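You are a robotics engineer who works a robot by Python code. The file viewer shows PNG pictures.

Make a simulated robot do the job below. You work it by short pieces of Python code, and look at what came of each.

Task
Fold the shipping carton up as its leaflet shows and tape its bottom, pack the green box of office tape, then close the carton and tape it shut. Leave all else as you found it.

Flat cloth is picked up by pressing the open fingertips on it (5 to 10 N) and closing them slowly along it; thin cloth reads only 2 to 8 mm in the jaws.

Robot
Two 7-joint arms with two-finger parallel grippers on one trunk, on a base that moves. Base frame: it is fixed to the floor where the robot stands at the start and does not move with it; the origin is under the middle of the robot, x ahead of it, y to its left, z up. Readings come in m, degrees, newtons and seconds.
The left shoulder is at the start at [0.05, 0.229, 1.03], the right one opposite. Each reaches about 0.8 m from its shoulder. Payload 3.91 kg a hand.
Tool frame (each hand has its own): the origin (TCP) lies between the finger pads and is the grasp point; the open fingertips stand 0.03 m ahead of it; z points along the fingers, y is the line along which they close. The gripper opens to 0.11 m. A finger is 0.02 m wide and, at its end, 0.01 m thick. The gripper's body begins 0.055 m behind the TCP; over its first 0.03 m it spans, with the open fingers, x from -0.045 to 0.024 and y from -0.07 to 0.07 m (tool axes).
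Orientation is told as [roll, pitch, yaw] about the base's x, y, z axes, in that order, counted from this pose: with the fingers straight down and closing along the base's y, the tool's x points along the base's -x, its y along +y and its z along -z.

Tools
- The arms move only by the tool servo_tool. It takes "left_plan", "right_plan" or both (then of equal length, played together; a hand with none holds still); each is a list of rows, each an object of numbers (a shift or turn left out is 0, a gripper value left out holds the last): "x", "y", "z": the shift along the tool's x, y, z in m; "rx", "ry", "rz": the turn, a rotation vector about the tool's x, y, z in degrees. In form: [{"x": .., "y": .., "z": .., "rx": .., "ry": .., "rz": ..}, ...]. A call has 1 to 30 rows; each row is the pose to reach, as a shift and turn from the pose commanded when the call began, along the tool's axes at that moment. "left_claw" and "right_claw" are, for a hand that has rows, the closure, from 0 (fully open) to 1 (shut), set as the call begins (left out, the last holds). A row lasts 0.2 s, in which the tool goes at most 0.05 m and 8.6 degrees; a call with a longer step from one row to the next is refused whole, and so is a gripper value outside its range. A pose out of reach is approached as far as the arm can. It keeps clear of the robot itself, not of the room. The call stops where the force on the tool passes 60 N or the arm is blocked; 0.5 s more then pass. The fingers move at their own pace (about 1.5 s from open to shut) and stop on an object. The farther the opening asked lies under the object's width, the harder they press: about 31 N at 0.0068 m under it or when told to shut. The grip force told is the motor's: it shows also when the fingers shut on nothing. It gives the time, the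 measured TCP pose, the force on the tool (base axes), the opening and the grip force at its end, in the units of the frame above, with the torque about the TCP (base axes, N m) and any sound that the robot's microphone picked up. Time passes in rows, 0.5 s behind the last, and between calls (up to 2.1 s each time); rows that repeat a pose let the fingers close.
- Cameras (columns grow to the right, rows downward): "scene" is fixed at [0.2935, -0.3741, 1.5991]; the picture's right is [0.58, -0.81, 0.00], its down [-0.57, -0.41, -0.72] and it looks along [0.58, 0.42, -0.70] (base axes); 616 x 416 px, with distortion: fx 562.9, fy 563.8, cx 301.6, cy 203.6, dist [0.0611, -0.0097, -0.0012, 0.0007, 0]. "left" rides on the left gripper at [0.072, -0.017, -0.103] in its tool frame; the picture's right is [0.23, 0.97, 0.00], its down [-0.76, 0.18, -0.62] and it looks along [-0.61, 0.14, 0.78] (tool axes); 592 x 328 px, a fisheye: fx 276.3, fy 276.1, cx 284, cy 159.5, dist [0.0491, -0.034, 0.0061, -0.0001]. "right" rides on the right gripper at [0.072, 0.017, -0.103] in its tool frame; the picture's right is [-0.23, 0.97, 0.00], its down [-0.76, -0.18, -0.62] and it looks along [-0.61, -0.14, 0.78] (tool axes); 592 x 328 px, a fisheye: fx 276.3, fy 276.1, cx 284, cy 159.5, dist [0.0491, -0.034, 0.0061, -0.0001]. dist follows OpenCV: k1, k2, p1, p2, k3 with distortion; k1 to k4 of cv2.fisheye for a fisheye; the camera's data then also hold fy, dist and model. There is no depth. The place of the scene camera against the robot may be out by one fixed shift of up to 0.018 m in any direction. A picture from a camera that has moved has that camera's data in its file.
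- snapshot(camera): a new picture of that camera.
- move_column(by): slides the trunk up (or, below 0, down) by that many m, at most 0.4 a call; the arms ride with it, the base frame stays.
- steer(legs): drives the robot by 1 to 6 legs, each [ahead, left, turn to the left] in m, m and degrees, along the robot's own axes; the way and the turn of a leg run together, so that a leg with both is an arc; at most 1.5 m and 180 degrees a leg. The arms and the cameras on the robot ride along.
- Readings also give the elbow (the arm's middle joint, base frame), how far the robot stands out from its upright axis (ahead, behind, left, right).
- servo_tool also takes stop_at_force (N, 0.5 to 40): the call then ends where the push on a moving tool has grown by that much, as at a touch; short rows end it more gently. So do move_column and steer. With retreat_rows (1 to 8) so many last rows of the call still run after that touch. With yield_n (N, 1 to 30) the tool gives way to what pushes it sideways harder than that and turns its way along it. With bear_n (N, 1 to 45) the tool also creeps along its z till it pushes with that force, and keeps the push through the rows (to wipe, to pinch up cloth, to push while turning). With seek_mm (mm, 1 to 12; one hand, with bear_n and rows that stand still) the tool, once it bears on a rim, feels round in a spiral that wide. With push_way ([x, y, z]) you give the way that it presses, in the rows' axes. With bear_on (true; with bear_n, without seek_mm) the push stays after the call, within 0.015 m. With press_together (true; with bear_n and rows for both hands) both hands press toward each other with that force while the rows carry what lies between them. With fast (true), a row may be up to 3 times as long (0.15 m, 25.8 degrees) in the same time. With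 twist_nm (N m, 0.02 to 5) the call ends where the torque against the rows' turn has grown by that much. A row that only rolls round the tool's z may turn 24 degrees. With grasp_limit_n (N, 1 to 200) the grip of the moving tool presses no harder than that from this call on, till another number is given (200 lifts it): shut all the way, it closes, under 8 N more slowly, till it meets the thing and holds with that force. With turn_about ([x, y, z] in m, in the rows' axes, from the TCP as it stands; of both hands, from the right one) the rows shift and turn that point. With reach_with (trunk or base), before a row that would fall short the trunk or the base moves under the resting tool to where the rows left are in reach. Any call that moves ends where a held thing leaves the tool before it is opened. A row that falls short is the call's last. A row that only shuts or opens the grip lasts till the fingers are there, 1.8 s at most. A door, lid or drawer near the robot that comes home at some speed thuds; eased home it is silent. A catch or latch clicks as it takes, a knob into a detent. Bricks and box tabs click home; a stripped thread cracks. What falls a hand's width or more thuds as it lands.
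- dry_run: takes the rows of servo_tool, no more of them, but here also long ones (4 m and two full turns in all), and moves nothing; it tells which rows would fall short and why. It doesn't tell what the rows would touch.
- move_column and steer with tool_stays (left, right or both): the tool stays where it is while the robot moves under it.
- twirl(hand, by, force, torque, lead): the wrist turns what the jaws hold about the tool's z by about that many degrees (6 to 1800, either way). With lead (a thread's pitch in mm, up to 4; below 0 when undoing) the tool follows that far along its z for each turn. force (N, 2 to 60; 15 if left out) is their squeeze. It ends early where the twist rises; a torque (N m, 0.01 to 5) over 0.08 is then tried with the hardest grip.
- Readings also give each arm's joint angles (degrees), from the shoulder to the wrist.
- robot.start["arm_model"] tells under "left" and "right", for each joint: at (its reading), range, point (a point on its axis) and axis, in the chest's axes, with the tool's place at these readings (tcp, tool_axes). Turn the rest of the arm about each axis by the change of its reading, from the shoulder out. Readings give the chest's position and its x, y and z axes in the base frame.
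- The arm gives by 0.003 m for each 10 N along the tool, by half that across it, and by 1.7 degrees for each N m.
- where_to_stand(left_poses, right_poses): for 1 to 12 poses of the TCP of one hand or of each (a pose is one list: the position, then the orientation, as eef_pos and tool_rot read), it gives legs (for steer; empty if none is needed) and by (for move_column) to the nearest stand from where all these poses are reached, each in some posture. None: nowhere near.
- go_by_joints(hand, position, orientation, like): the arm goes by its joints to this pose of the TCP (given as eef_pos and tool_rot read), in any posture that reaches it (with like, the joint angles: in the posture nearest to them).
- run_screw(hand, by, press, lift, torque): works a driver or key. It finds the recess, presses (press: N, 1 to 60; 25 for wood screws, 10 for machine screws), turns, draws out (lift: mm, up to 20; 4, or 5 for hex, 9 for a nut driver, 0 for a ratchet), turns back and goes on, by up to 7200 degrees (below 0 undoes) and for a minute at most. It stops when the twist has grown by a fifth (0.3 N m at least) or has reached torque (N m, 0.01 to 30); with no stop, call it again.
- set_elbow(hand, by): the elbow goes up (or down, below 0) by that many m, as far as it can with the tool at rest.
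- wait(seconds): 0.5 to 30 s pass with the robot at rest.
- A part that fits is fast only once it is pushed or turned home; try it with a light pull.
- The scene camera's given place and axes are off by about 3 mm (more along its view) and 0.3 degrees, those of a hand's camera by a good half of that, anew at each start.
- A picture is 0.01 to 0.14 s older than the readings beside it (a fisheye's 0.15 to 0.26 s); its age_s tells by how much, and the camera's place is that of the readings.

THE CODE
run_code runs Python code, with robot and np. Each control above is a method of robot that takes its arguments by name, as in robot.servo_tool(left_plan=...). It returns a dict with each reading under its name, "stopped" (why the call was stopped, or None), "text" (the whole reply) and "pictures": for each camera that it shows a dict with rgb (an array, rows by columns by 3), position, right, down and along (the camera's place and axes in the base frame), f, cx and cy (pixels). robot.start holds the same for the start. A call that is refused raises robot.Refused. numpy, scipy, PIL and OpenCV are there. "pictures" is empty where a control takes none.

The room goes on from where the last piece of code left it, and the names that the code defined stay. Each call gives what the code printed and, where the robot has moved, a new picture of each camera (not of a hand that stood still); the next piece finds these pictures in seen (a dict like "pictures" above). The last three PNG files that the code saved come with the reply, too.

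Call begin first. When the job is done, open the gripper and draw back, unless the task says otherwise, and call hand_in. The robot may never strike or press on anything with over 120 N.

Request:
begin()

```text
The code runs in /workdir/runs/start0.
time_s: 0.0
left_eef_pos: [0.4718, 0.2025, 0.9636]
left_tool_rot: [0.0, 0.0, 0.0]
left_contact_force: [-0.2, -0.3, -1.2]
left_torque: [0.04, -0.02, 0.01]
left_finger_gap: 0.1099
left_gripper_force: 0.0
left_joint angles: [87.1, 39.7, -63.0, 95.5, 90.1, -115.2, 55.3]
left_elbow: [0.3003, 0.413, 1.028]
right_eef_pos: [0.3996, -0.1173, 0.9133]
right_tool_rot: [0.0, 0.0, 0.0]
right_contact_force: [-0.2, 0.4, -0.4]
right_torque: [0.02, 0.0, 0.02]
right_finger_gap: 0.11
right_gripper_force: 0.0
right_joint angles: [87.7, 35.6, -73.3, 111.9, -85.9, 105.0, -103.4]
right_elbow: [0.3127, -0.3921, 1.0256]
trunk travel left (down, up): [-0.25, 0.253]
robot x, y, heading: [0.0008, 0.0024, -0.1]
stands out: [0.518, 0.295, 0.486, 0.459]
chest position: [0.0004, -0.0013, 1.0294]
chest axes: [[1.0, 0.0, 0.0], [0.0, 1.0, 0.0], [0.0, 0.0, 1.0]]
at 0 s; pictures: scene, right, left
```

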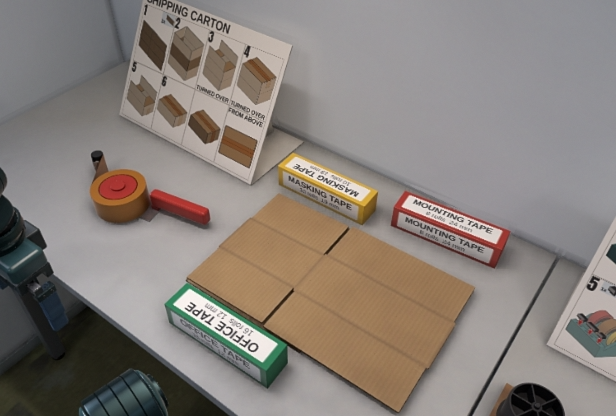

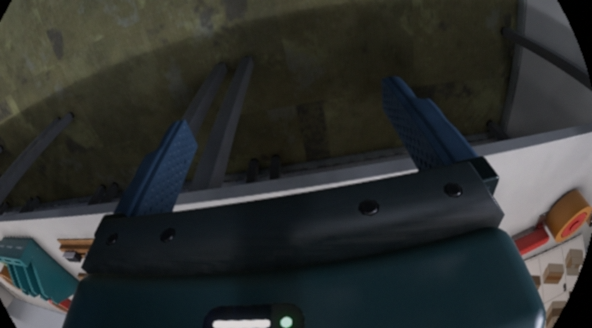

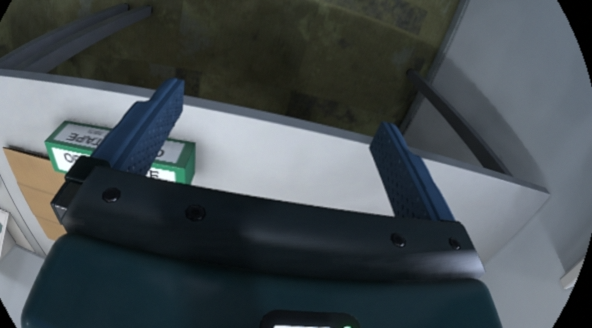

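```python
import numpy as np, cv2
from PIL import Image
print(robot.start.keys())
for k,v in robot.start.items():
    if k not in('pictures','text'): print(k, v)
for c,p in robot.start['pictures'].items():
    print(c,{k:(v if k!='rgb' else v.shape) for k,v in p.items()})
im=robot.start['pictures']['scene']['rgb']
Image.fromarray(im).resize((616*2,416*2),Image.LANCZOS).save('s.png')
Image.fromarray(im[0:200,100:310]).resize((210*5,200*5),Image.LANCZOS).save('l.png')
Image.fromarray(im[140:240,70:220]).resize((150*6,100*6),Image.LANCZOS).save('t.png')
print([m for m in dir(robot) if not m.startswith('_')])
```

```text
dict_keys(['stopped', 'text', 'time_s', 'left_eef_pos', 'left_tool_rot', 'left_contact_force', 'left_torque', 'left_finger_gap', 'left_gripper_force', 'left_joint angles', 'left_elbow', 'right_eef_pos', 'right_tool_rot', 'right_contact_force', 'right_torque', 'right_finger_gap', 'right_gripper_force', 'right_joint angles', 'right_elbow', 'trunk travel left (down, up)', 'robot x, y, heading', 'stands out', 'chest position', 'chest axes', 'pictures', 'arm_model'])
stopped None
time_s 0.0
left_eef_pos [0.4718, 0.2025, 0.9636]
left_tool_rot [0.0, 0.0, 0.0]
left_contact_force [-0.2, -0.3, -1.2]
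left_torque [0.04, -0.02, 0.01]
left_finger_gap 0.1099
left_gripper_force 0.0
left_joint angles [87.1, 39.7, -63.0, 95.5, 90.1, -115.2, 55.3]
left_elbow [0.3003, 0.413, 1.028]
right_eef_pos [0.3996, -0.1173, 0.9133]
right_tool_rot [0.0, 0.0, 0.0]
right_contact_force [-0.2, 0.4, -0.4]
right_torque [0.02, 0.0, 0.02]
right_finger_gap 0.11
right_gripper_force 0.0
right_joint angles [87.7, 35.6, -73.3, 111.9, -85.9, 105.0, -103.4]
right_elbow [0.3127, -0.3921, 1.0256]
trunk travel left (down, up) [-0.25, 0.253]
robot x, y, heading [0.0008, 0.0024, -0.1]
stands out [0.518, 0.295, 0.486, 0.459]
chest position [0.0004, -0.0013, 1.0294]
chest axes [[1.0, 0.0, 0.0], [0.0, 1.0, 0.0], [0.0, 0.0, 1.0]]
arm_model {'left': {'at': [87.06, 39.72, -63.05, 95.51, 90.08, -115.17, 55.27], 'range': [[-66.0, 170.0], [-23.0, 147.0], [-147.0, 147.0], [2.0, 144.0], [-164.0, 164.0], [-115.0, 115.0], [-172.0, 172.0]], 'point': [[0.05, 0.1646, 0.0], [0.05, 0.229, 0.0], [0.1214, 0.2884, -0.0037], [0.3, 0.4134, -0.0038], [0.3659, 0.3534, 0.0371], [0.4711, 0.2016, 0.1238], [0.4711, 0.2016, 0.0688]], 'axis': [[0.0, -1.0, 0.0], [0.0513, 0.0, 0.9987], [-0.7682, -0.639, 0.0395], [0.2435, -0.3487, -0.9051], [-0.5156, 0.7438, -0.4253], [-0.8218, -0.5697, 0.0], [-0.0001, 0.0, 1.0]], 'slides': [False, False, False, False, False, False, False], 'tcp': [0.4711, 0.2016, -0.0662], 'tool_axes': [[-1.0, -0.0001, -0.0001], [-0.0001, 1.0, 0.0], [0.0001, 0.0, -1.0]]}, 'right': {'at': [87.68, 35.59, -73.28, 111.9, -85.95, 104.97, -103.41], 'range': [[-66.0, 170.0], [-23.0, 147.0], [-147.0, 147.0], [2.0, 144.0], [-164.0, 164.0], [-115.0, 115.0], [-172.0, 172.0]], 'point': [[0.05, -0.1646, 0.0], [0.05, -0.229, 0.0], [0.1256, -0.2831, -0.0031], [0.3132, -0.3939, -0.0049], [0.3541, -0.3086, 0.0213], [0.3999, -0.1169, 0.0739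], [0.3999, -0.117, 0.0189]], 'axis': [[0.0, -1.0, 0.0], [-0.0404, 0.0, -0.9992], [0.8125, -0.582, -0.0329], [-0.1286, -0.2339, 0.9637], [0.2245, 0.9397, 0.258], [-0.9726, 0.2324, -0.0001], [0.0, -0.0003, -1.0]], 'slides': [False, False, False, False, False, False, False], 'tcp': [0.3999, -0.117, -0.1161], 'tool_axes': [[-1.0, 0.0005, 0.0], [0.0005, 1.0, -0.0003], [0.0, -0.0003, -1.0]]}}
scene {'position': array([ 0.2935, -0.3741,  1.5991]), 'right': array([ 0.5807, -0.8141,  0.    ]), 'down': array([-0.5683, -0.4054, -0.7161]), 'along': array([ 0.5829,  0.4158, -0.698 ]), 'f': 562.9, 'cx': 301.6, 'cy': 203.6, 'fy': 563.8, 'dist': array([ 0.0611, -0.0097, -0.0012,  0.0007,  0.    ]), 'model': 'radial', 'age_s': 0.056, 'rgb': (416, 616, 3)}
right {'position': array([ 0.3279, -0.1026,  1.0162]), 'right': array([ 0.228 ,  0.9736, -0.001 ]), 'down': array([ 0.761 , -0.1776,  0.624 ]), 'along': array([ 0.6073, -0.1431, -0.7815]), 'f': 276.3, 'cx': 284.0, 'cy': 159.5, 'fy': 276.1, 'dist': array([ 0.0491, -0.034 ,  0.0061, -0.0001]), 'model': 'fisheye', 'age_s': 0.222, 'rgb': (328, 592, 3)}
left {'position': array([0.3982, 0.1844, 1.0664]), 'right': array([-2.263e-01,  9.740e-01, -8.000e-04]), 'down': array([0.7628, 0.1777, 0.6219]), 'along': array([ 0.6059,  0.14  , -0.7832]), 'f': 276.3, 'cx': 284.0, 'cy': 159.5, 'fy': 276.1, 'dist': array([ 0.0491, -0.034 ,  0.0061, -0.0001]), 'model': 'fisheye', 'age_s': 0.24, 'rgb': (328, 592, 3)}
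['Refused', 'start']
at 0 s; pictures: s.png, l.png, t.png
```

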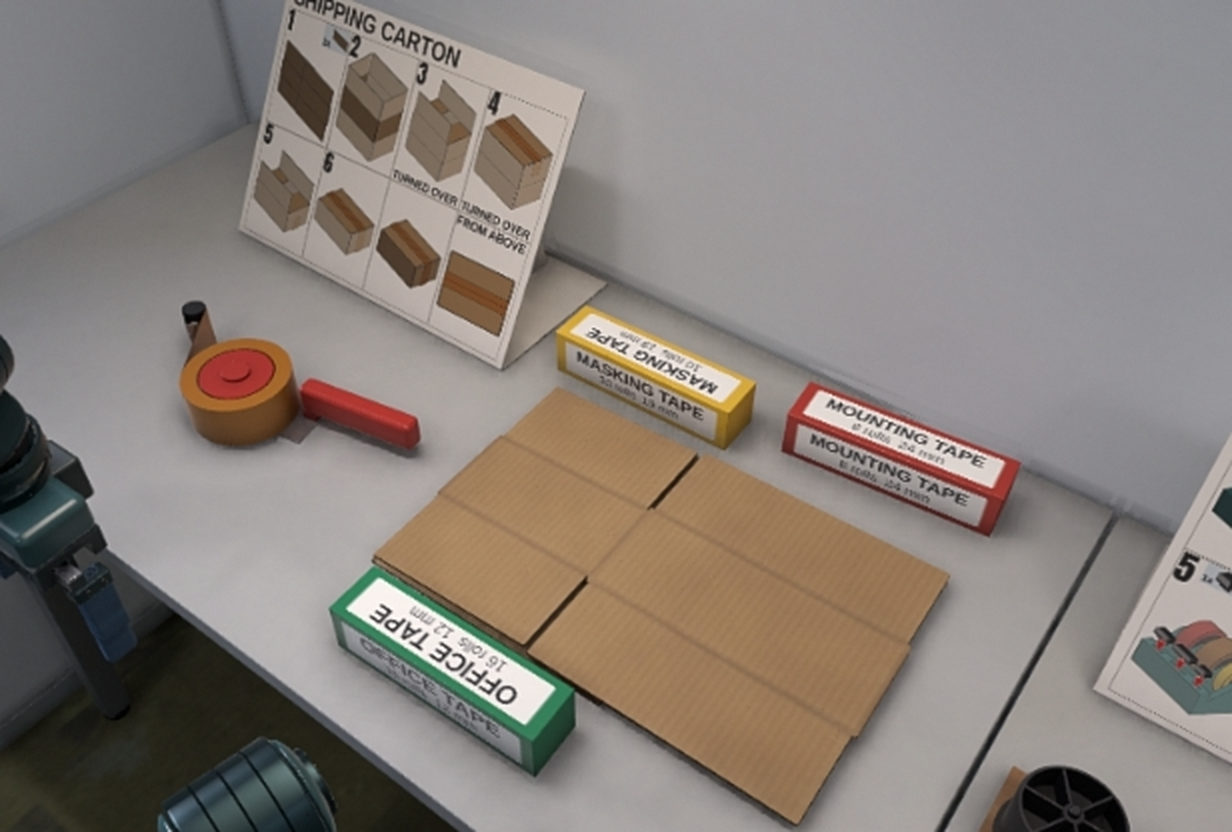

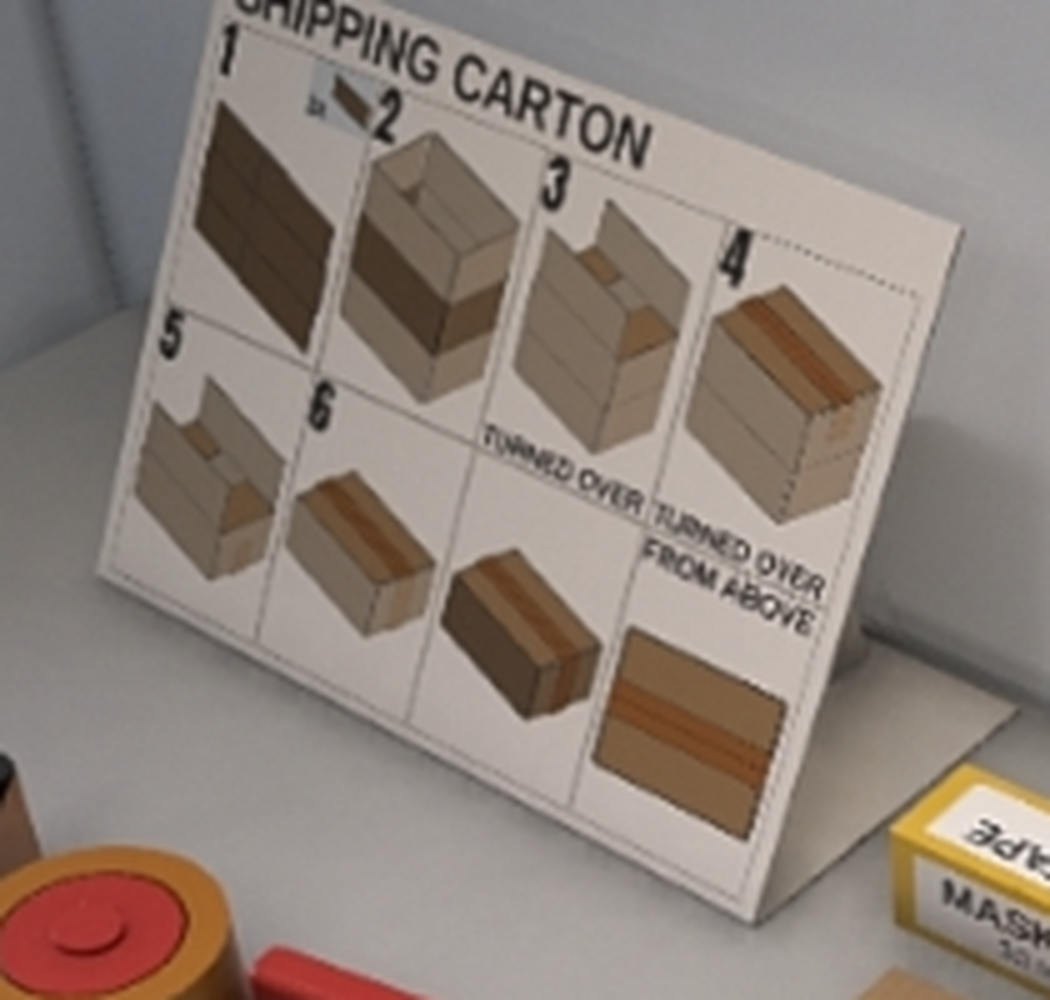

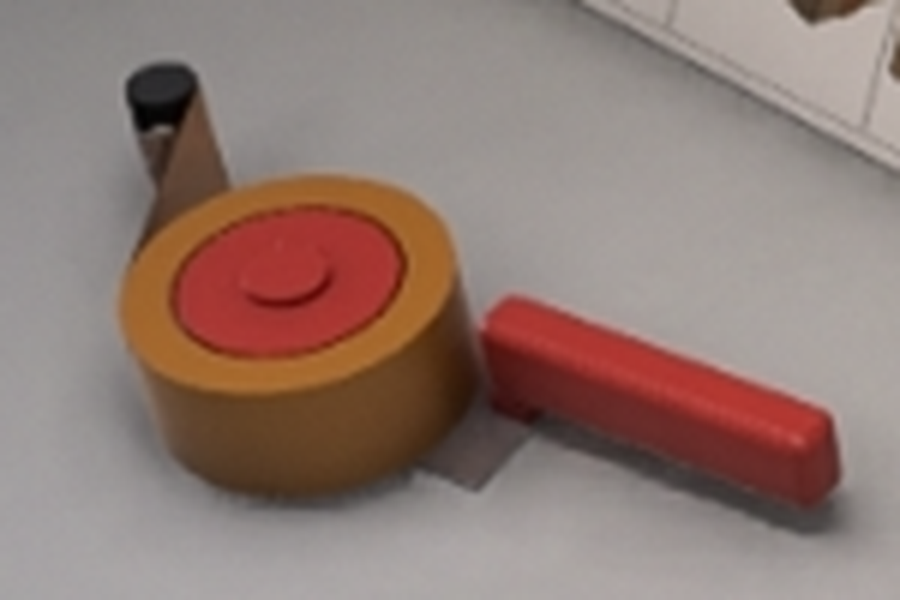

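```python
from scipy.spatial.transform import Rotation as Rot, Slerp
from PIL import ImageDraw
np.set_printoptions(precision=4,suppress=True,linewidth=150)
R0=np.diag([-1.,1,-1])
def rpy2R(r): return Rot.from_euler('xyz',r,degrees=True).as_matrix()@R0
def R2rpy(R): return Rot.from_matrix(R@R0).as_euler('xyz',degrees=True)
def unit(v): v=np.array(v,float); return v/np.linalg.norm(v)
def Rzy(z,y):
    z=unit(z); y=np.array(y,float); y=unit(y-z*(y@z)); return np.c_[np.cross(y,z),y,z]
def Rzx(z,x):
    z=unit(z); x=np.array(x,float); x=unit(x-z*(x@z)); return np.c_[x,np.cross(z,x),z]
def rotv(axis,deg): return Rot.from_rotvec(unit(axis)*np.radians(deg)).as_matrix()
def Kof(p): return np.array([[p['f'],0,p['cx']],[0,p['fy'],p['cy']],[0,0,1.]])
def CM(p):
    M=np.c_[p['right'],p['down'],p['along']]; u,s,vt=np.linalg.svd(M); return u@vt
def ray(p,uv):
    pt=np.array(uv,float).reshape(1,1,2)
    if p['model']=='fisheye':
        x=(uv[0]-p['cx'])/p['f']; y=(uv[1]-p['cy'])/p['fy']; td=np.hypot(x,y); t=td; k=p['dist']
        for i in range(20):
            f=t*(1+k[0]*t**2+k[1]*t**4+k[2]*t**6+k[3]*t**8)-td
            t-=f/(1+3*k[0]*t**2+5*k[1]*t**4+7*k[2]*t**6+9*k[3]*t**8)
        d=np.array([x/max(td,1e-9)*np.sin(t),y/max(td,1e-9)*np.sin(t),np.cos(t)])
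    else:
        n=cv2.undistortPoints(pt,Kof(p),np.array(p['dist'])).ravel(); d=unit([n[0],n[1],1])
    return CM(p)@d
def proj(p,X):
    X=np.array(X,float); one=X.ndim==1; X=X.reshape(-1,3)
    c=(X-p['position'])@CM(p)
    if p['model']=='fisheye':
        r=np.hypot(c[:,0],c[:,1]); t=np.arctan2(r,c[:,2]); k=p['dist']
        td=t*(1+k[0]*t**2+k[1]*t**4+k[2]*t**6+k[3]*t**8); r=np.maximum(r,1e-9)
        o=np.c_[p['f']*td*c[:,0]/r+p['cx'],p['fy']*td*c[:,1]/r+p['cy']]
    else:
        x=c[:,0]/c[:,2]; y=c[:,1]/c[:,2]; k1,k2,p1,p2,k3=p['dist']; r2=x*x+y*y; s=1+k1*r2+k2*r2**2+k3*r2**3
        o=np.c_[p['f']*(x*s+2*p1*x*y+p2*(r2+2*x*x))+p['cx'],p['fy']*(y*s+p1*(r2+2*y*y)+2*p2*x*y)+p['cy']]
    return o[0] if one else o
def onz(p,uv,z):
    d=ray(p,uv); return p['position']+d*(z-p['position'][2])/d[2]
def onplane(p,uv,P,n):
    d=ray(p,uv); n=np.array(n,float); return p['position']+d*((np.array(P)-p['position'])@n)/(d@n)
def tri(*obs):
    A=np.zeros((3,3)); b=np.zeros(3)
    for p,uv in obs:
        d=ray(p,uv); M=np.eye(3)-np.outer(d,d); A+=M; b+=M@p['position']
    X=np.linalg.solve(A,b)
    return X,[round(float(np.linalg.norm(proj(p,X)-np.array(uv))),1) for p,uv in obs]
def crop(p,box,s,name,grid=20,pts=None,gain=1):
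    im=p['rgb'] if isinstance(p,dict) else p
    x0,y0,x1,y1=box
    a=np.clip(im[y0:y1,x0:x1].astype(float)*gain,0,255).astype(np.uint8)
    I=Image.fromarray(a).resize((a.shape[1]*s,a.shape[0]*s),Image.BICUBIC); D=ImageDraw.Draw(I)
    if grid:
        for x in range((x0//grid+1)*grid,x1,grid):
            X=(x-x0+.5)*s; D.line([X,0,X,8],fill='yellow'); D.text((X+2,8),str(x),fill='yellow')
            for y in range((y0//grid+1)*grid,y1,grid):
                Y=(y-y0+.5)*s; D.line([X-2,Y,X+2,Y],fill='cyan'); D.line([X,Y-2,X,Y+2],fill='cyan')
        for y in range((y0//grid+1)*grid,y1,grid):
            Y=(y-y0+.5)*s; D.line([0,Y,8,Y],fill='yellow'); D.text((10,Y-5),str(y),fill='yellow')
    if pts is not None:
        for q in proj(p,np.array(pts).reshape(-1,3)):
            X=(q[0]-x0+.5)*s;Y=(q[1]-y0+.5)*s; D.ellipse([X-3,Y-3,X+3,Y+3],outline='magenta')
    I.save(name)
def ortho(p,z,xr,yr,ppm,name,step=0.05):
    xs=np.arange(xr[1],xr[0],-1/ppm); ys=np.arange(yr[1],yr[0],-1/ppm)
    Y,X=np.meshgrid(ys,xs); P=np.c_[X.ravel(),Y.ravel(),np.full(X.size,z)]
    uv=proj(p,P).reshape(X.shape+(2,)).astype(np.float32)
    I=Image.fromarray(cv2.remap(p['rgb'],uv[...,0],uv[...,1],cv2.INTER_CUBIC)); D=ImageDraw.Draw(I)
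    for x in np.arange(np.ceil(xr[0]/step)*step,xr[1],step):
        r=(xr[1]-x)*ppm; D.text((0,r-5),'%.2f'%x,fill='yellow')
        for y in np.arange(np.ceil(yr[0]/step)*step,yr[1],step):
            c=(yr[1]-y)*ppm; D.line([c-3,r,c+3,r],fill='cyan'); D.line([c,r-3,c,r+3],fill='cyan')
    for y in np.arange(np.ceil(yr[0]/step)*step,yr[1],step): D.text(((yr[1]-y)*ppm-10,0),'%.2f'%y,fill='yellow')
    I.save(name)
S0=robot.start['pictures']['scene']; L0=robot.start['pictures']['left']; Rr0=robot.start['pictures']['right']
crop(L0,(0,90,220,260),5,'a.png')
crop(S0,(150,260,320,400),6,'b.png')
```

```text
at 0 s; pictures: a.png, b.png
```

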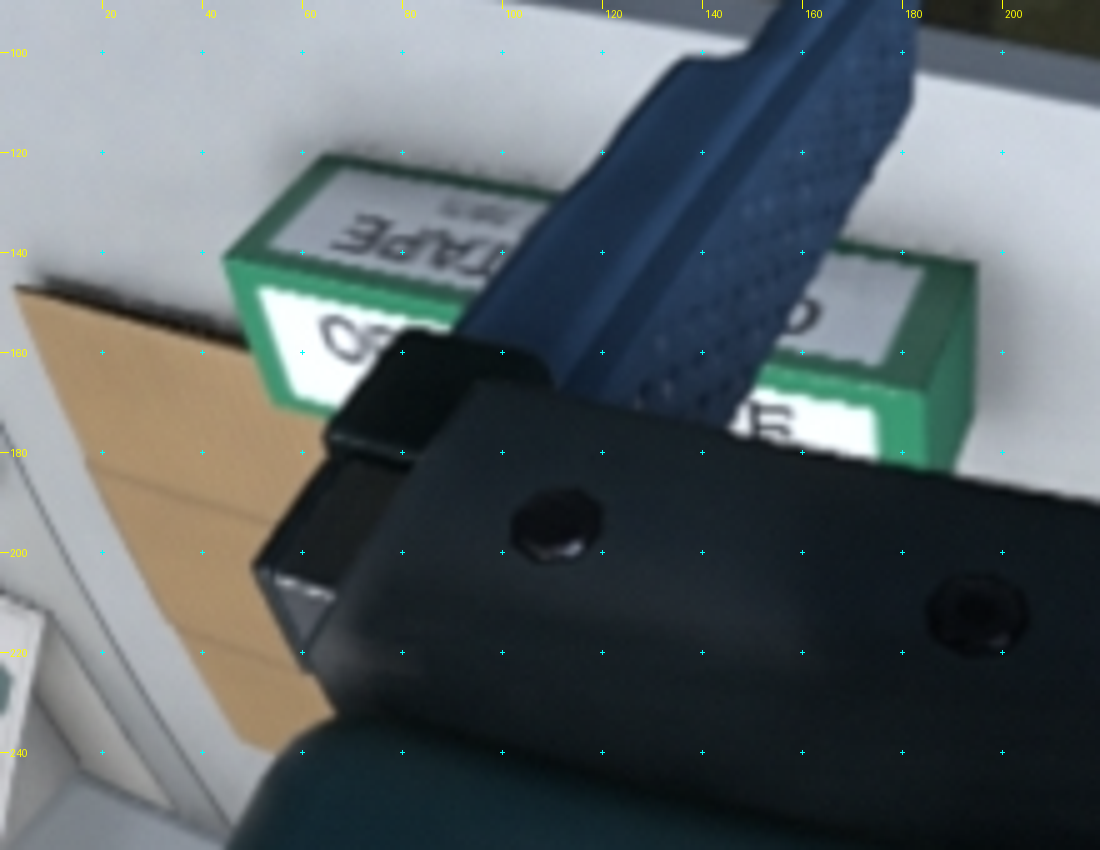

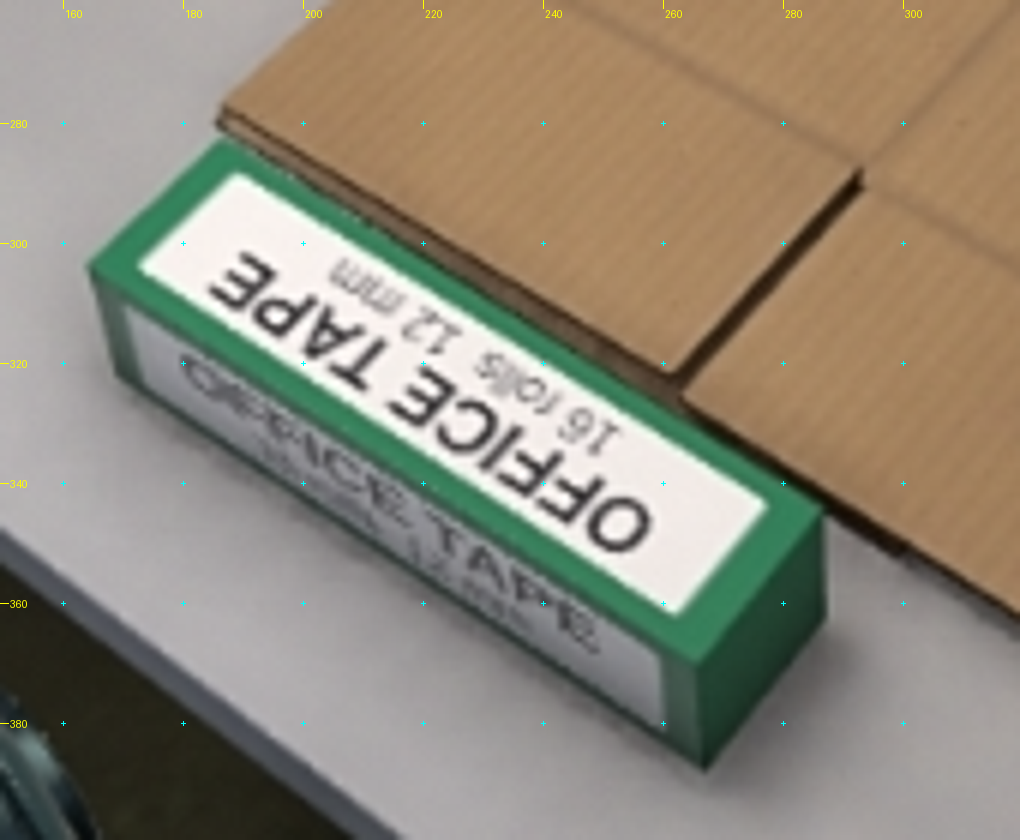

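```python
print(tri((S0,(164.3,304)),(L0,(184,167.5))))
print(tri((S0,(168.7,322)),(L0,(194.5,142.3))))
print(tri((S0,(265.5,370)),(L0,(44,141))))
print(tri((S0,(267,388)),(L0,(64,120.5))))
print(tri((S0,(398,411)),(L0,(3,147))))
```

```text
(array([0.6049, 0.1205, 0.8454]), [0.1, 0.2])
(array([0.6038, 0.12  , 0.798 ]), [0.4, 0.5])
(array([ 0.6113, -0.0823,  0.8406]), [1.1, 1.2])
(array([ 0.6109, -0.0832,  0.7903]), [1.6, 1.7])
(array([ 0.6914, -0.265 ,  0.797 ]), [1.0, 0.7])
at 0 s; pictures: none, as the robot has not moved
```

```python
ortho(S0,0.797,(0.45,1.35),(-0.5,0.85),900,'a.png')
for n,uv in dict(fl=(186.5,279),bl=(279,193.5),br=(474,287),fr=(399,410),slotF0=(263,324),slotF1=(293,289),slotB1=(326,254),slotB0=(349,227),l1=(219,246),l2=(250,217),r1=(429,367),r2=(455,322)).items(): print(n,onz(S0,uv,0.803))
```

```text
fl [0.6835 0.1553 0.803 ]
bl [0.9555 0.1554 0.803 ]
br [ 0.9634 -0.2664  0.803 ]
fr [ 0.6892 -0.2668  0.803 ]
slotF0 [ 0.6885 -0.0136  0.803 ]
slotF1 [ 0.7753 -0.0119  0.803 ]
slotB1 [ 0.8757 -0.0144  0.803 ]
slotB0 [ 0.9589 -0.0126  0.803 ]
l1 [0.7754 0.1603 0.803 ]
l2 [0.8682 0.1612 0.803 ]
r1 [ 0.7776 -0.2716  0.803 ]
r2 [ 0.8773 -0.2699  0.803 ]
at 0 s; pictures: a.png
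```

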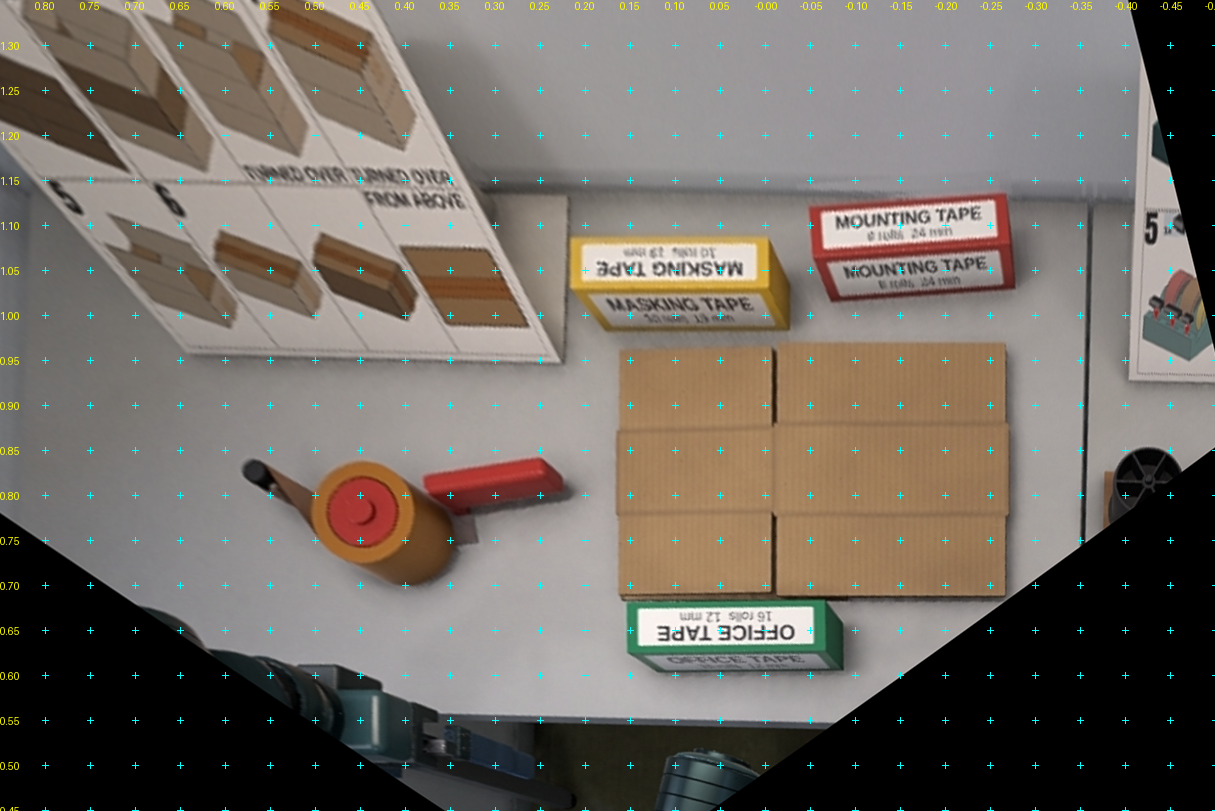

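```python
ST=dict(robot.start); CMD={}
def meas(h): return np.array(ST[h+'_eef_pos'],float), rpy2R(ST[h+'_tool_rot'])
def sync(hs=('left','right')):
    for h in hs: CMD[h]=meas(h)
sync()
PIC={}
def upd(r):
    ST.update({k:v for k,v in r.items() if k!='pictures'})
    PIC.update(r.get('pictures') or {})
    return r
def show(hs=('left','right'),j=False):
    for h in hs:
        print(h[0],'p',np.array(ST[h+'_eef_pos']),'r',ST[h+'_tool_rot'],'F',ST[h+'_contact_force'],'T',ST[h+'_torque'],'gap',ST[h+'_finger_gap'],'g',ST[h+'_gripper_force'], *( ('J',ST[h+'_joint angles'],'el',ST[h+'_elbow']) if j else ()))
    if ST.get('stopped'): print('STOPPED',ST['stopped'])
    for k in ST:
        if 'sound' in k and ST[k]: print(k,ST[k])
def nsteps(a,b,ds,da):
    d=np.linalg.norm(b[0]-a[0]); an=np.degrees(Rot.from_matrix(a[1].T@b[1]).magnitude())
    return max(1,int(np.ceil(max(d/ds,an/da)-1e-6)))
def lerp(a,b,t):
    rv=Rot.from_matrix(a[1].T@b[1]).as_rotvec()
    return a[0]+(b[0]-a[0])*t, a[1]@Rot.from_rotvec(rv*t).as_matrix()
def row(a,b):
    d=a[1].T@(b[0]-a[0]); rv=np.degrees(Rot.from_matrix(a[1].T@b[1]).as_rotvec())
    return dict(x=float(d[0]),y=float(d[1]),z=float(d[2]),rx=float(rv[0]),ry=float(rv[1]),rz=float(rv[2]))
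def normway(h,w):
    if w is None: return None
    if isinstance(w,tuple): w=[w]
    out=[];last=CMD[h]
    for p,R in w:
        last=(last[0] if p is None else np.array(p,float), last[1] if R is None else R); out.append(last)
    return out
def expand(left,right,ds,da):
    W={h:normway(h,w) for h,w in (('left',left),('right',right)) if w is not None}
    n=max(len(w) for w in W.values())
    for h in W: W[h]=W[h]+[W[h][-1]]*(n-len(W[h]))
    P={h:[] for h in W}; cur={h:CMD[h] for h in W}
    for i in range(n):
        k=max(nsteps(cur[h],W[h][i],ds,da) for h in W)
        for h in W:
            P[h]+=[lerp(cur[h],W[h][i],(j+1)/k) for j in range(k)]; cur[h]=W[h][i]
    return P
def go(left=None,right=None,ds=0.03,da=7,lc=None,rc=None,hold=0,q=False,**kw):
    P=expand(left,right,ds,da)
    for h in P: P[h]+=[P[h][-1]]*hold
    n=len(next(iter(P.values()))); i=0
    while i<n:
        m=min(30,n-i)
        while m>1 and any(np.degrees(Rot.from_matrix(CMD[h][1].T@x[1]).magnitude())>165 for h in P for x in P[h][i:i+m]): m-=1
        a={h+'_plan':[row(CMD[h],x) for x in P[h][i:i+m]] for h in P}
        if lc is not None and 'left' in P: a['left_claw']=lc
        if rc is not None and 'right' in P: a['right_claw']=rc
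        for k in list(ST):
            if 'sound' in k: ST.pop(k)
        r=upd(robot.servo_tool(**a,**kw))
        if r['stopped']:
            sync(P.keys()); break
        for h in P:
            CMD[h]=P[h][i+m-1]
            e=np.linalg.norm(meas(h)[0]-CMD[h][0]); ea=np.degrees(Rot.from_matrix(meas(h)[1].T@CMD[h][1]).magnitude())
            if 'bear_n' in kw or 'yield_n' in kw: sync([h])
            elif e>0.008 or ea>4: print('!! off',h,round(e,4),round(ea,1)); print(r['text'][-500:]); sync([h]); i=n
        i+=m
    if not q: show(P.keys())
    return r
def dry(left=None,right=None):
    a={}
    for h,w in (('left',left),('right',right)):
        if w is not None: a[h+'_plan']=[row(CMD[h],x) for x in normway(h,w)]
    r=robot.dry_run(**a); print(r['text']); return r
def grip(h,c,n=2,**kw):
    return go(**{h:(None,None),('lc' if h=='left' else 'rc'):c},hold=n-1,**kw)
def snap(c):
    r=robot.snapshot(camera=c); PIC.update(r['pictures']); return r['pictures'][c]
def col(by,**kw):
    r=upd(robot.move_column(by=by,**kw)); sync(); show(); print('chest',ST['chest position']); return r
def drive(legs,**kw):
    r=upd(robot.steer(legs=legs,**kw)); sync(); show(); print('base',ST['robot x, y, heading']); return r
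def gbj(h,p,R,like=None):
    kw={} if like is None else dict(like=[float(x) for x in like])
    r=upd(robot.go_by_joints(hand=h,position=[float(x) for x in p],orientation=[float(x) for x in R2rpy(R)],**kw)); sync([h]); show([h],True); return r
r=col(0.2)
print(r['text'])
```

```text
l p [0.4715 0.201  1.1624] r [0.0, 0.0, 0.0] F [0.2, 0.5, 0.3] T [-0.02, -0.01, -0.01] gap 0.1099 g 0.2
r p [ 0.4001 -0.1175  1.1122] r [0.0, 0.0, 0.0] F [-0.9, -0.2, 0.7] T [-0.01, 0.0, -0.02] gap 0.11 g 0.0
chest [0.0001, -0.0, 1.2287]
time_s: 3.4
left_eef_pos: [0.4715, 0.201, 1.1624]
left_tool_rot: [0.0, 0.0, 0.0]
left_contact_force: [0.2, 0.5, 0.3]
left_torque: [-0.02, -0.01, -0.01]
left_finger_gap: 0.1099
left_gripper_force: 0.2
left_joint angles: [87.0, 39.7, -63.1, 95.5, 90.1, -115.1, 55.3]
left_elbow: [0.3022, 0.4094, 1.2245]
right_eef_pos: [0.4001, -0.1175, 1.1122]
right_tool_rot: [0.0, 0.0, 0.0]
right_contact_force: [-0.9, -0.2, 0.7]
right_torque: [-0.01, 0.0, -0.02]
right_finger_gap: 0.11
right_gripper_force: 0.0
right_joint angles: [87.7, 35.7, -73.4, 111.9, -85.9, 104.9, -103.5]
right_elbow: [0.3151, -0.3941, 1.226]
trunk travel left (down, up): [-0.45, 0.053]
robot x, y, heading: [0.0008, 0.0024, -0.1]
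stands out: [0.519, 0.295, 0.486, 0.459]
chest position: [0.0001, -0.0, 1.2287]
chest axes: [[1.0, 0.0, -0.0001], [0.0, 1.0, 0.0], [0.0001, 0.0, 1.0]]
at 3 s; pictures: scene, right, left
```

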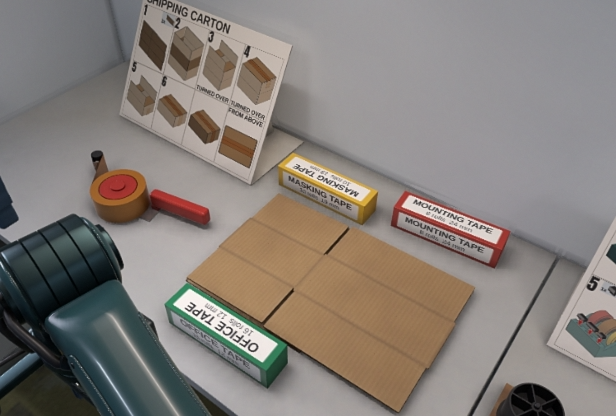

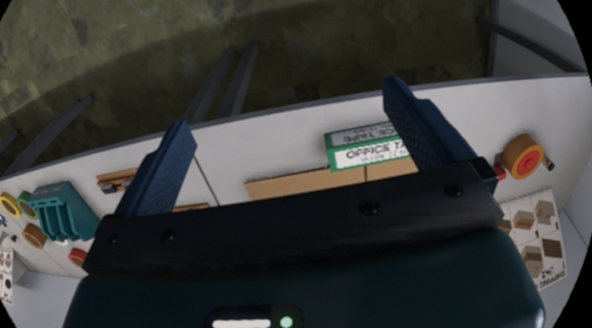

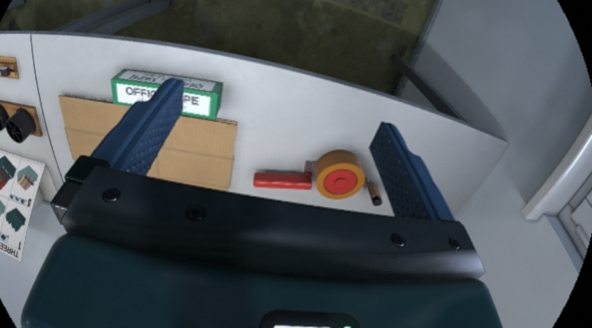

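```python
drive([[0.15,0,0]])
Rl=rotv([0,1,0],-35)@R0
dry(left=([0.78,0.42,1.12],Rl))
```

```text
l p [0.6279 0.201  1.1619] r [0.1, 0.4, 0.0] F [0.9, -0.9, -0.2] T [-0.01, 0.04, 0.03] gap 0.1099 g 0.1
r p [ 0.5567 -0.118   1.1118] r [0.0, 0.3, 0.1] F [0.4, -0.2, -0.9] T [-0.01, 0.05, 0.03] gap 0.11 g 0.1
base [0.1499, -0.0, 0.4]
every row is in reach
at 5 s; pictures: scene, right, left
```

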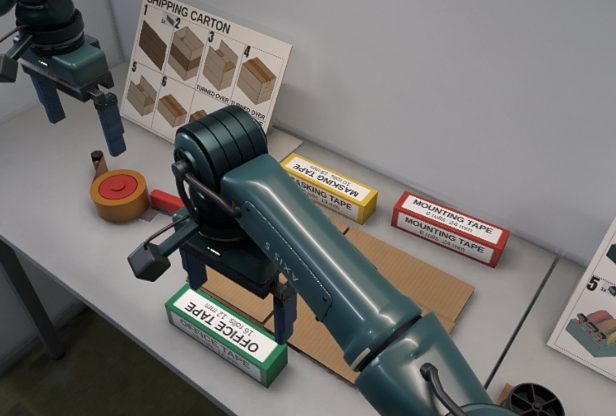

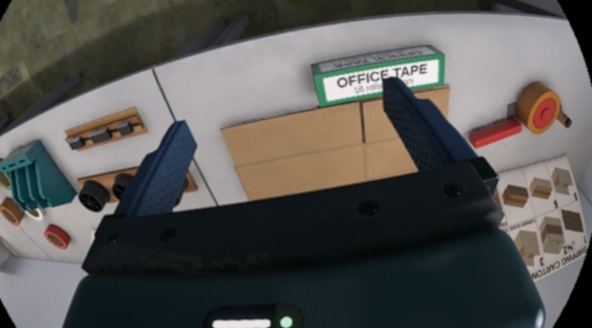

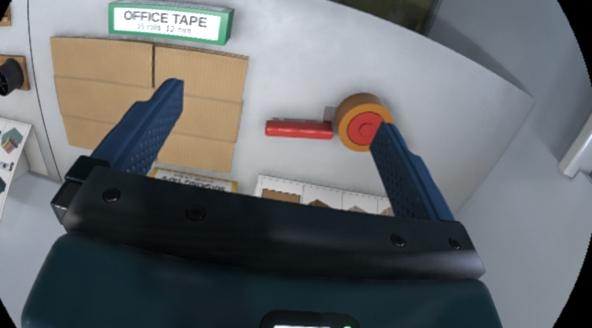

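```python
Rl=rotv([0,1,0],-42)@R0
go(left=([0.80,0.42,1.08],Rl))
p=snap('left'); LF=p
Image.fromarray(p['rgb'][::-1,::-1]).resize((592*2,328*2),Image.LANCZOS).save('a.png')
```

```text
l p [0.8006 0.4217 1.0825] r [0.2, -42.3, -0.2] F [-0.2, 0.5, -0.4] T [-0.01, 0.02, -0.01] gap 0.1099 g 0.1
at 7 s; pictures: scene, left, a.png
```

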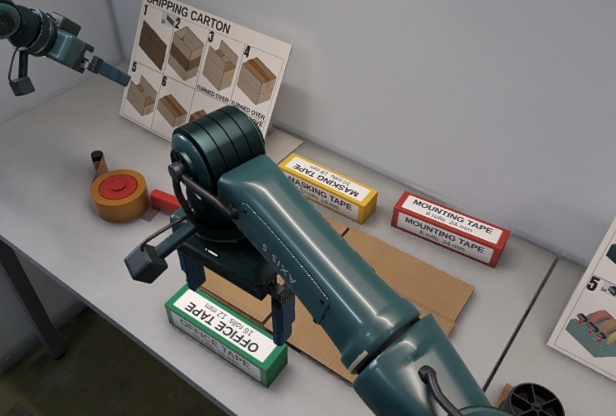

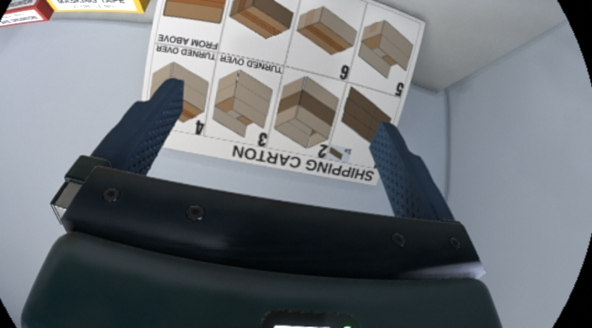

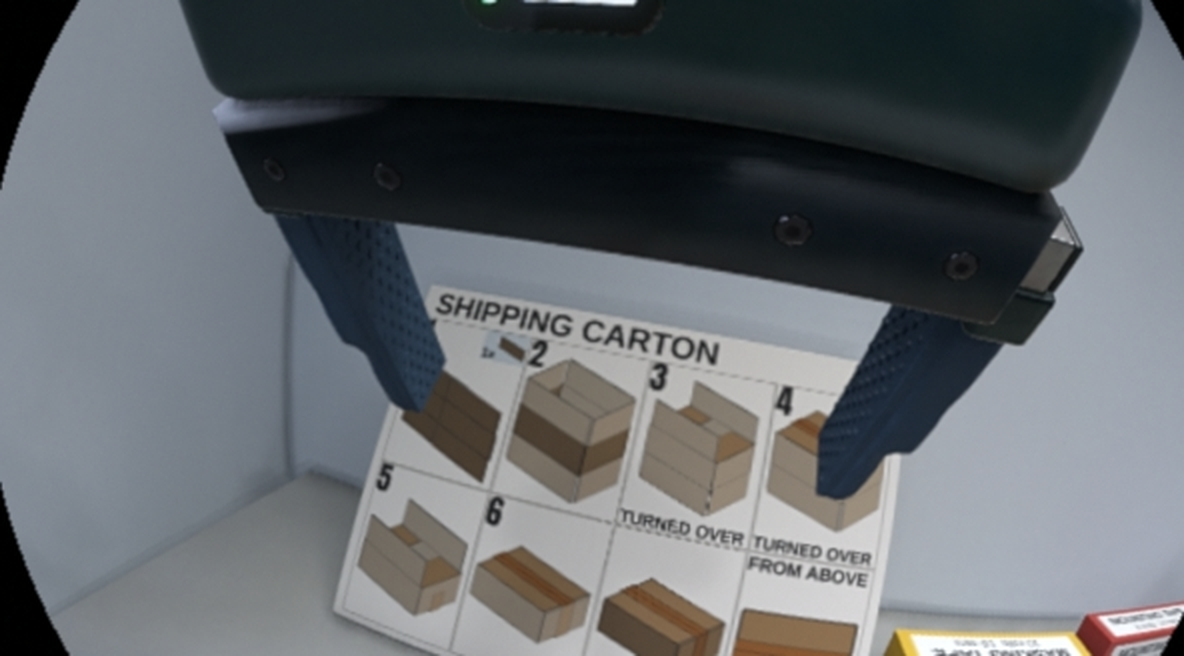

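```python
go(left=([0.87,0.40,1.03],rotv([0,1,0],-30)@R0))
p=snap('left')
Image.fromarray(p['rgb'][::-1,::-1][100:,60:520]).resize((460*3,228*3),Image.LANCZOS).save('a.png')
go(left=([0.80,0.40,1.0],rotv([0,1,0],10)@R0))
go(left=([0.79,0.42,0.94],rotv([0,1,0],15)@R0))
G1=snap('left')
crop(G1,(100,0,480,220),3,'b.png')
```

```text
l p [0.8666 0.3999 1.034 ] r [-0.7, -30.5, 0.2] F [-0.1, 0.5, -1.1] T [0.0, -0.02, 0.02] gap 0.1099 g 0.1
!! off left 0.0458 25.8
.5]
right_torque: [0.02, 0.02, 0.0]
right_finger_gap: 0.11
right_gripper_force: 0.0
right_joint angles: [87.0, 35.5, -73.0, 111.9, -86.5, 105.1, -103.4]
right_elbow: [0.4677, -0.3966, 1.2235]
left joints allow a turn about the tool's z of: [160.0, -180.0]
trunk travel left (down, up): [-0.453, 0.05]
robot x, y, heading: [0.1499, -0.0, 0.4]
stands out: [0.715, 0.295, 0.47, 0.458]
chest position: [0.1522, 0.0004, 1.2319]
chest axes: [[1.0, 0.0001, 0.0], [-0.0001, 1.0, -0.0002], [0.0, 0.0002, 1.0]]
l p [0.8411 0.3998 1.0201] r [-0.2, -15.8, 0.0] F [-0.3, 0.7, -1.2] T [-0.01, -0.02, 0.01] gap 0.1099 g 0.0
!! off left 0.097 30.5
]
right_torque: [-0.03, -0.02, 0.0]
right_finger_gap: 0.11
right_gripper_force: 0.0
right_joint angles: [85.8, 35.5, -72.8, 112.2, -87.5, 105.0, -103.5]
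right_elbow: [0.4628, -0.3951, 1.2251]
left joints allow a turn about the tool's z of: [160.0, -180.0]
trunk travel left (down, up): [-0.453, 0.05]
robot x, y, heading: [0.1499, -0.0, 0.4]
stands out: [0.714, 0.295, 0.47, 0.459]
chest position: [0.153, -0.0004, 1.2379]
chest axes: [[1.0, 0.0, 0.0004], [0.0, 1.0, -0.0001], [-0.0004, 0.0001, 1.0]]
l p [0.8406 0.3998 1.0202] r [-0.1, -15.5, 0.0] F [-0.2, 0.8, -0.8] T [0.02, -0.01, 0.01] gap 0.1099 g 0.1
at 10 s; pictures: scene, left, a.png, b.png
```

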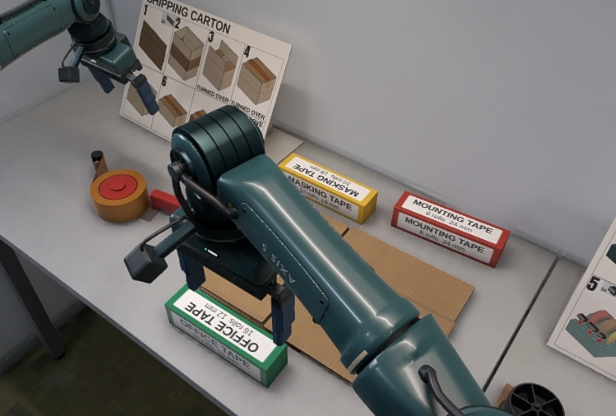

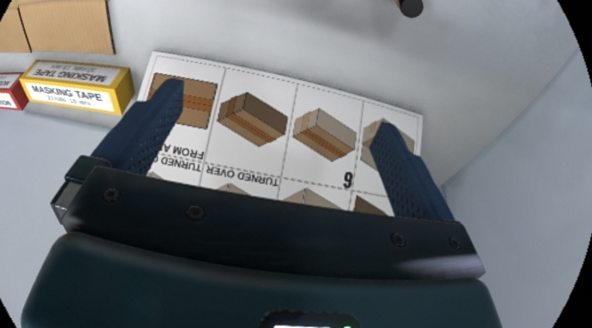

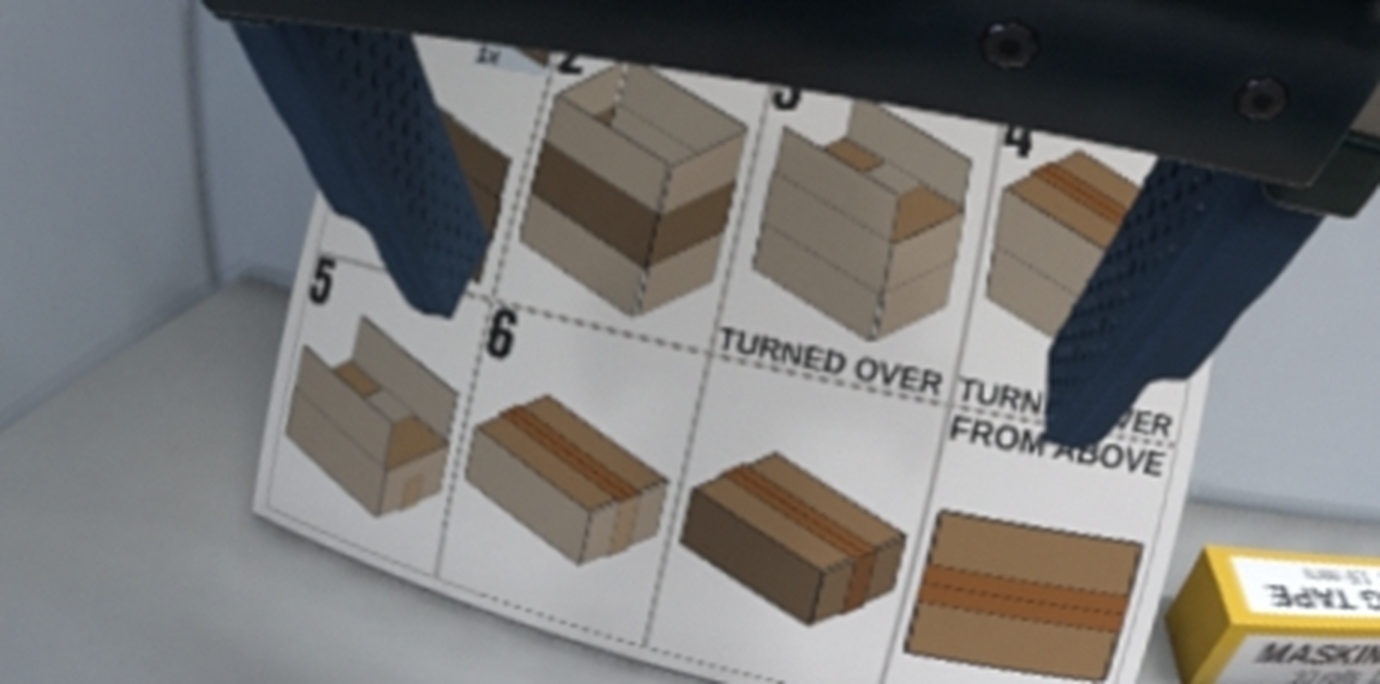

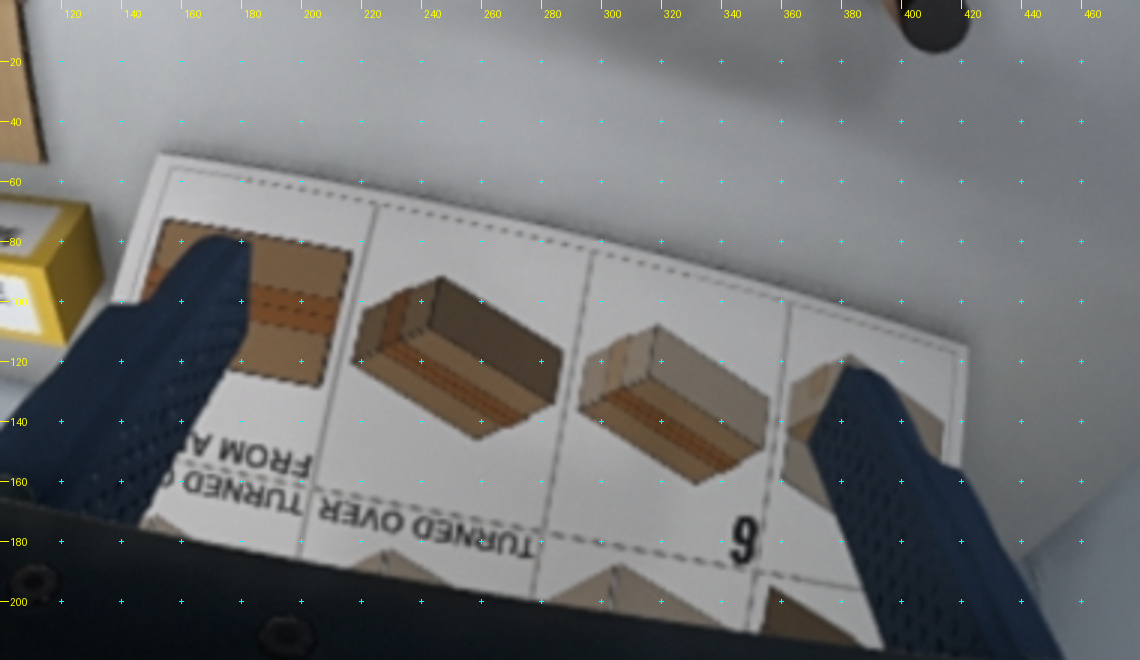

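```python
print(ST['text'][:600])
go(left=([0.70,0.40,1.08],rotv([0,1,0],-5)@R0))
AM=robot.start['arm_model']
def fk(h,q,pts=False):
    m=AM[h]; R=np.eye(3); t=np.zeros(3); P=[];A=[]
    for i in range(7):
        a=unit(m['axis'][i]); p=np.array(m['point'][i]); P.append(R@p+t); A.append(R@a)
        Ri=Rot.from_rotvec(a*np.radians(q[i]-m['at'][i])).as_matrix()
        t=R@(p-Ri@p)+t; R=R@Ri
    p=R@np.array(m['tcp'])+t; Rt=R@np.array(m['tool_axes']).T
    return (p,Rt,np.array(P),np.array(A)) if pts else (p,Rt)
def chest(): return np.array(ST['chest position']), np.array(ST['chest axes']).T
def ik(h,p,R,q0,ch=None,it=60):
    c,C=chest() if ch is None else ch
    p=C.T@(np.array(p)-c); R=C.T@R; q=np.array(q0,float); rg=np.array(AM[h]['range']); mid=rg.mean(1); half=(rg[:,1]-rg[:,0])/2
    for i in range(it):
        pp,RR,P,A=fk(h,q,True)
        e=np.r_[p-pp,0.3*Rot.from_matrix(R@RR.T).as_rotvec()]
        J=np.r_[np.cross(A,pp-P).T,0.3*A.T]
        u=(q-mid)/half; w=np.where(abs(u)>0.985,0.05,1.0)
        g=-0.05*u**5
        Jw=J*w; Ji=Jw.T@np.linalg.inv(Jw@Jw.T+1e-4*np.eye(6))
        dq=w*(Ji@e)+(np.eye(7)-np.linalg.pinv(J)@J)@g*(i<it-10)
        dq*=min(1,0.4/max(abs(dq).max(),1e-9))
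        q=np.clip(q+np.degrees(dq),rg[:,0],rg[:,1])
    pp,RR,P,A=fk(h,q,True)
    return q,np.linalg.norm(p-pp),np.degrees(Rot.from_matrix(R@RR.T).magnitude()),P@C.T+c
for h in('left','right'):
    c,C=chest(); p,R=fk(h,ST[h+'_joint angles']); print(C@p+c,ST[h+'_eef_pos'],R2rpy(C@R))
    P=np.array(AM[h]['point']); print(np.linalg.norm(P[3]-P[1]),np.linalg.norm(P[5]-P[3]))
r=robot.where_to_stand(left_poses=[[0.8,0.4,0.85,0,0,0]],right_poses=[[0.85,-0.2,0.85,0,0,0]]); print(r['text'])
```

```text
time_s: 10.2
left_eef_pos: [0.8406, 0.3998, 1.0202]
left_tool_rot: [-0.1, -15.5, 0.0]
left_contact_force: [-0.2, 0.8, -0.8]
left_torque: [0.02, -0.01, 0.01]
left_finger_gap: 0.1099
left_gripper_force: 0.1
left_joint angles: [85.3, 18.7, -64.1, 5.5, 69.1, -72.9, -14.3]
left_elbow: [0.5044, 0.3087, 1.2238]
left hand out of reach, approached as far as the arm can: row 1 (row 1: the arm is stretched; short by 0.018 m and 6.0 degrees)
right_eef_pos: [0.5528, -0.1172, 1.1129]
right_tool_rot: [-0.1, 0.0, 0.1]
right_contact_force: [-1.1, -0.3, -0.4]
right_torque: [-0.03, -0.02, 0.0]
right_finger_gap: 
l p [0.7005 0.4028 1.0821] r [0.1, -4.9, 0.2] F [0.3, 0.2, 0.0] T [-0.02, -0.01, 0.0] gap 0.1099 g 0.1
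[0.6993 0.4031 1.0804] [0.7005, 0.4028, 1.0821] [ 0.1132 -4.8554  0.191 ]
0.31067314013284125 0.30069288318814597
[ 0.5538 -0.1171  1.1127] [0.5534, -0.1175, 1.1126] [-0.0295  0.0567 -0.0611]
0.31062881385988644 0.3007579259138485
legs: [[0.225, 0.0, 0.0]]
by: 0.0
at 12 s; pictures: scene, left
```

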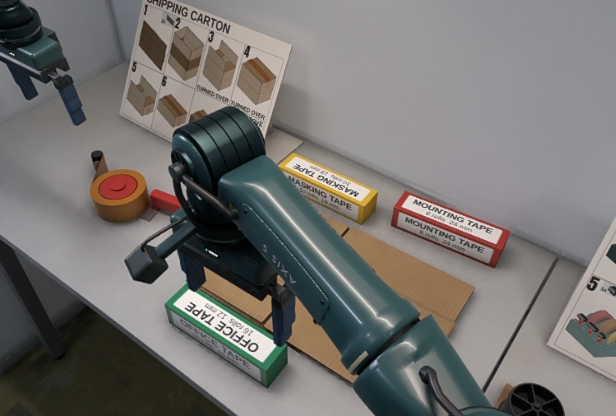

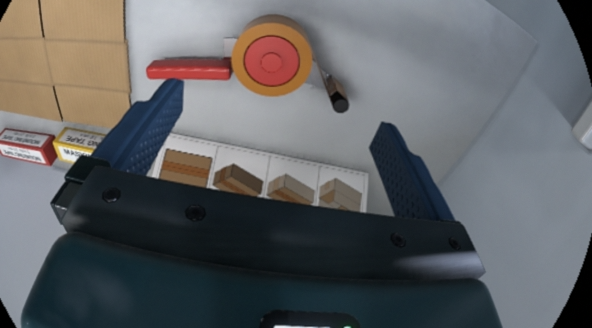

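```python
dry(right=[([0.55,-0.2,1.1],rotv([0,0,1],90)@R0),([0.55,-0.2,1.1],rotv([0,0,1],160)@R0)])
dry(right=[([0.55,-0.2,1.1],rotv([0,0,1],-90)@R0),([0.55,-0.2,1.1],rotv([0,0,1],-160)@R0)])
```

```text
right hand would fall short: row 1, 2 (row 1: joint 7 at its end (1 is at the shoulder); short by 0.025 m and 28.0 degrees; another posture of the arm reaches the last pose; with reach_with the robot looks for a place from which the rows are in reach)
every row is in reach
at 12 s; pictures: scene
```

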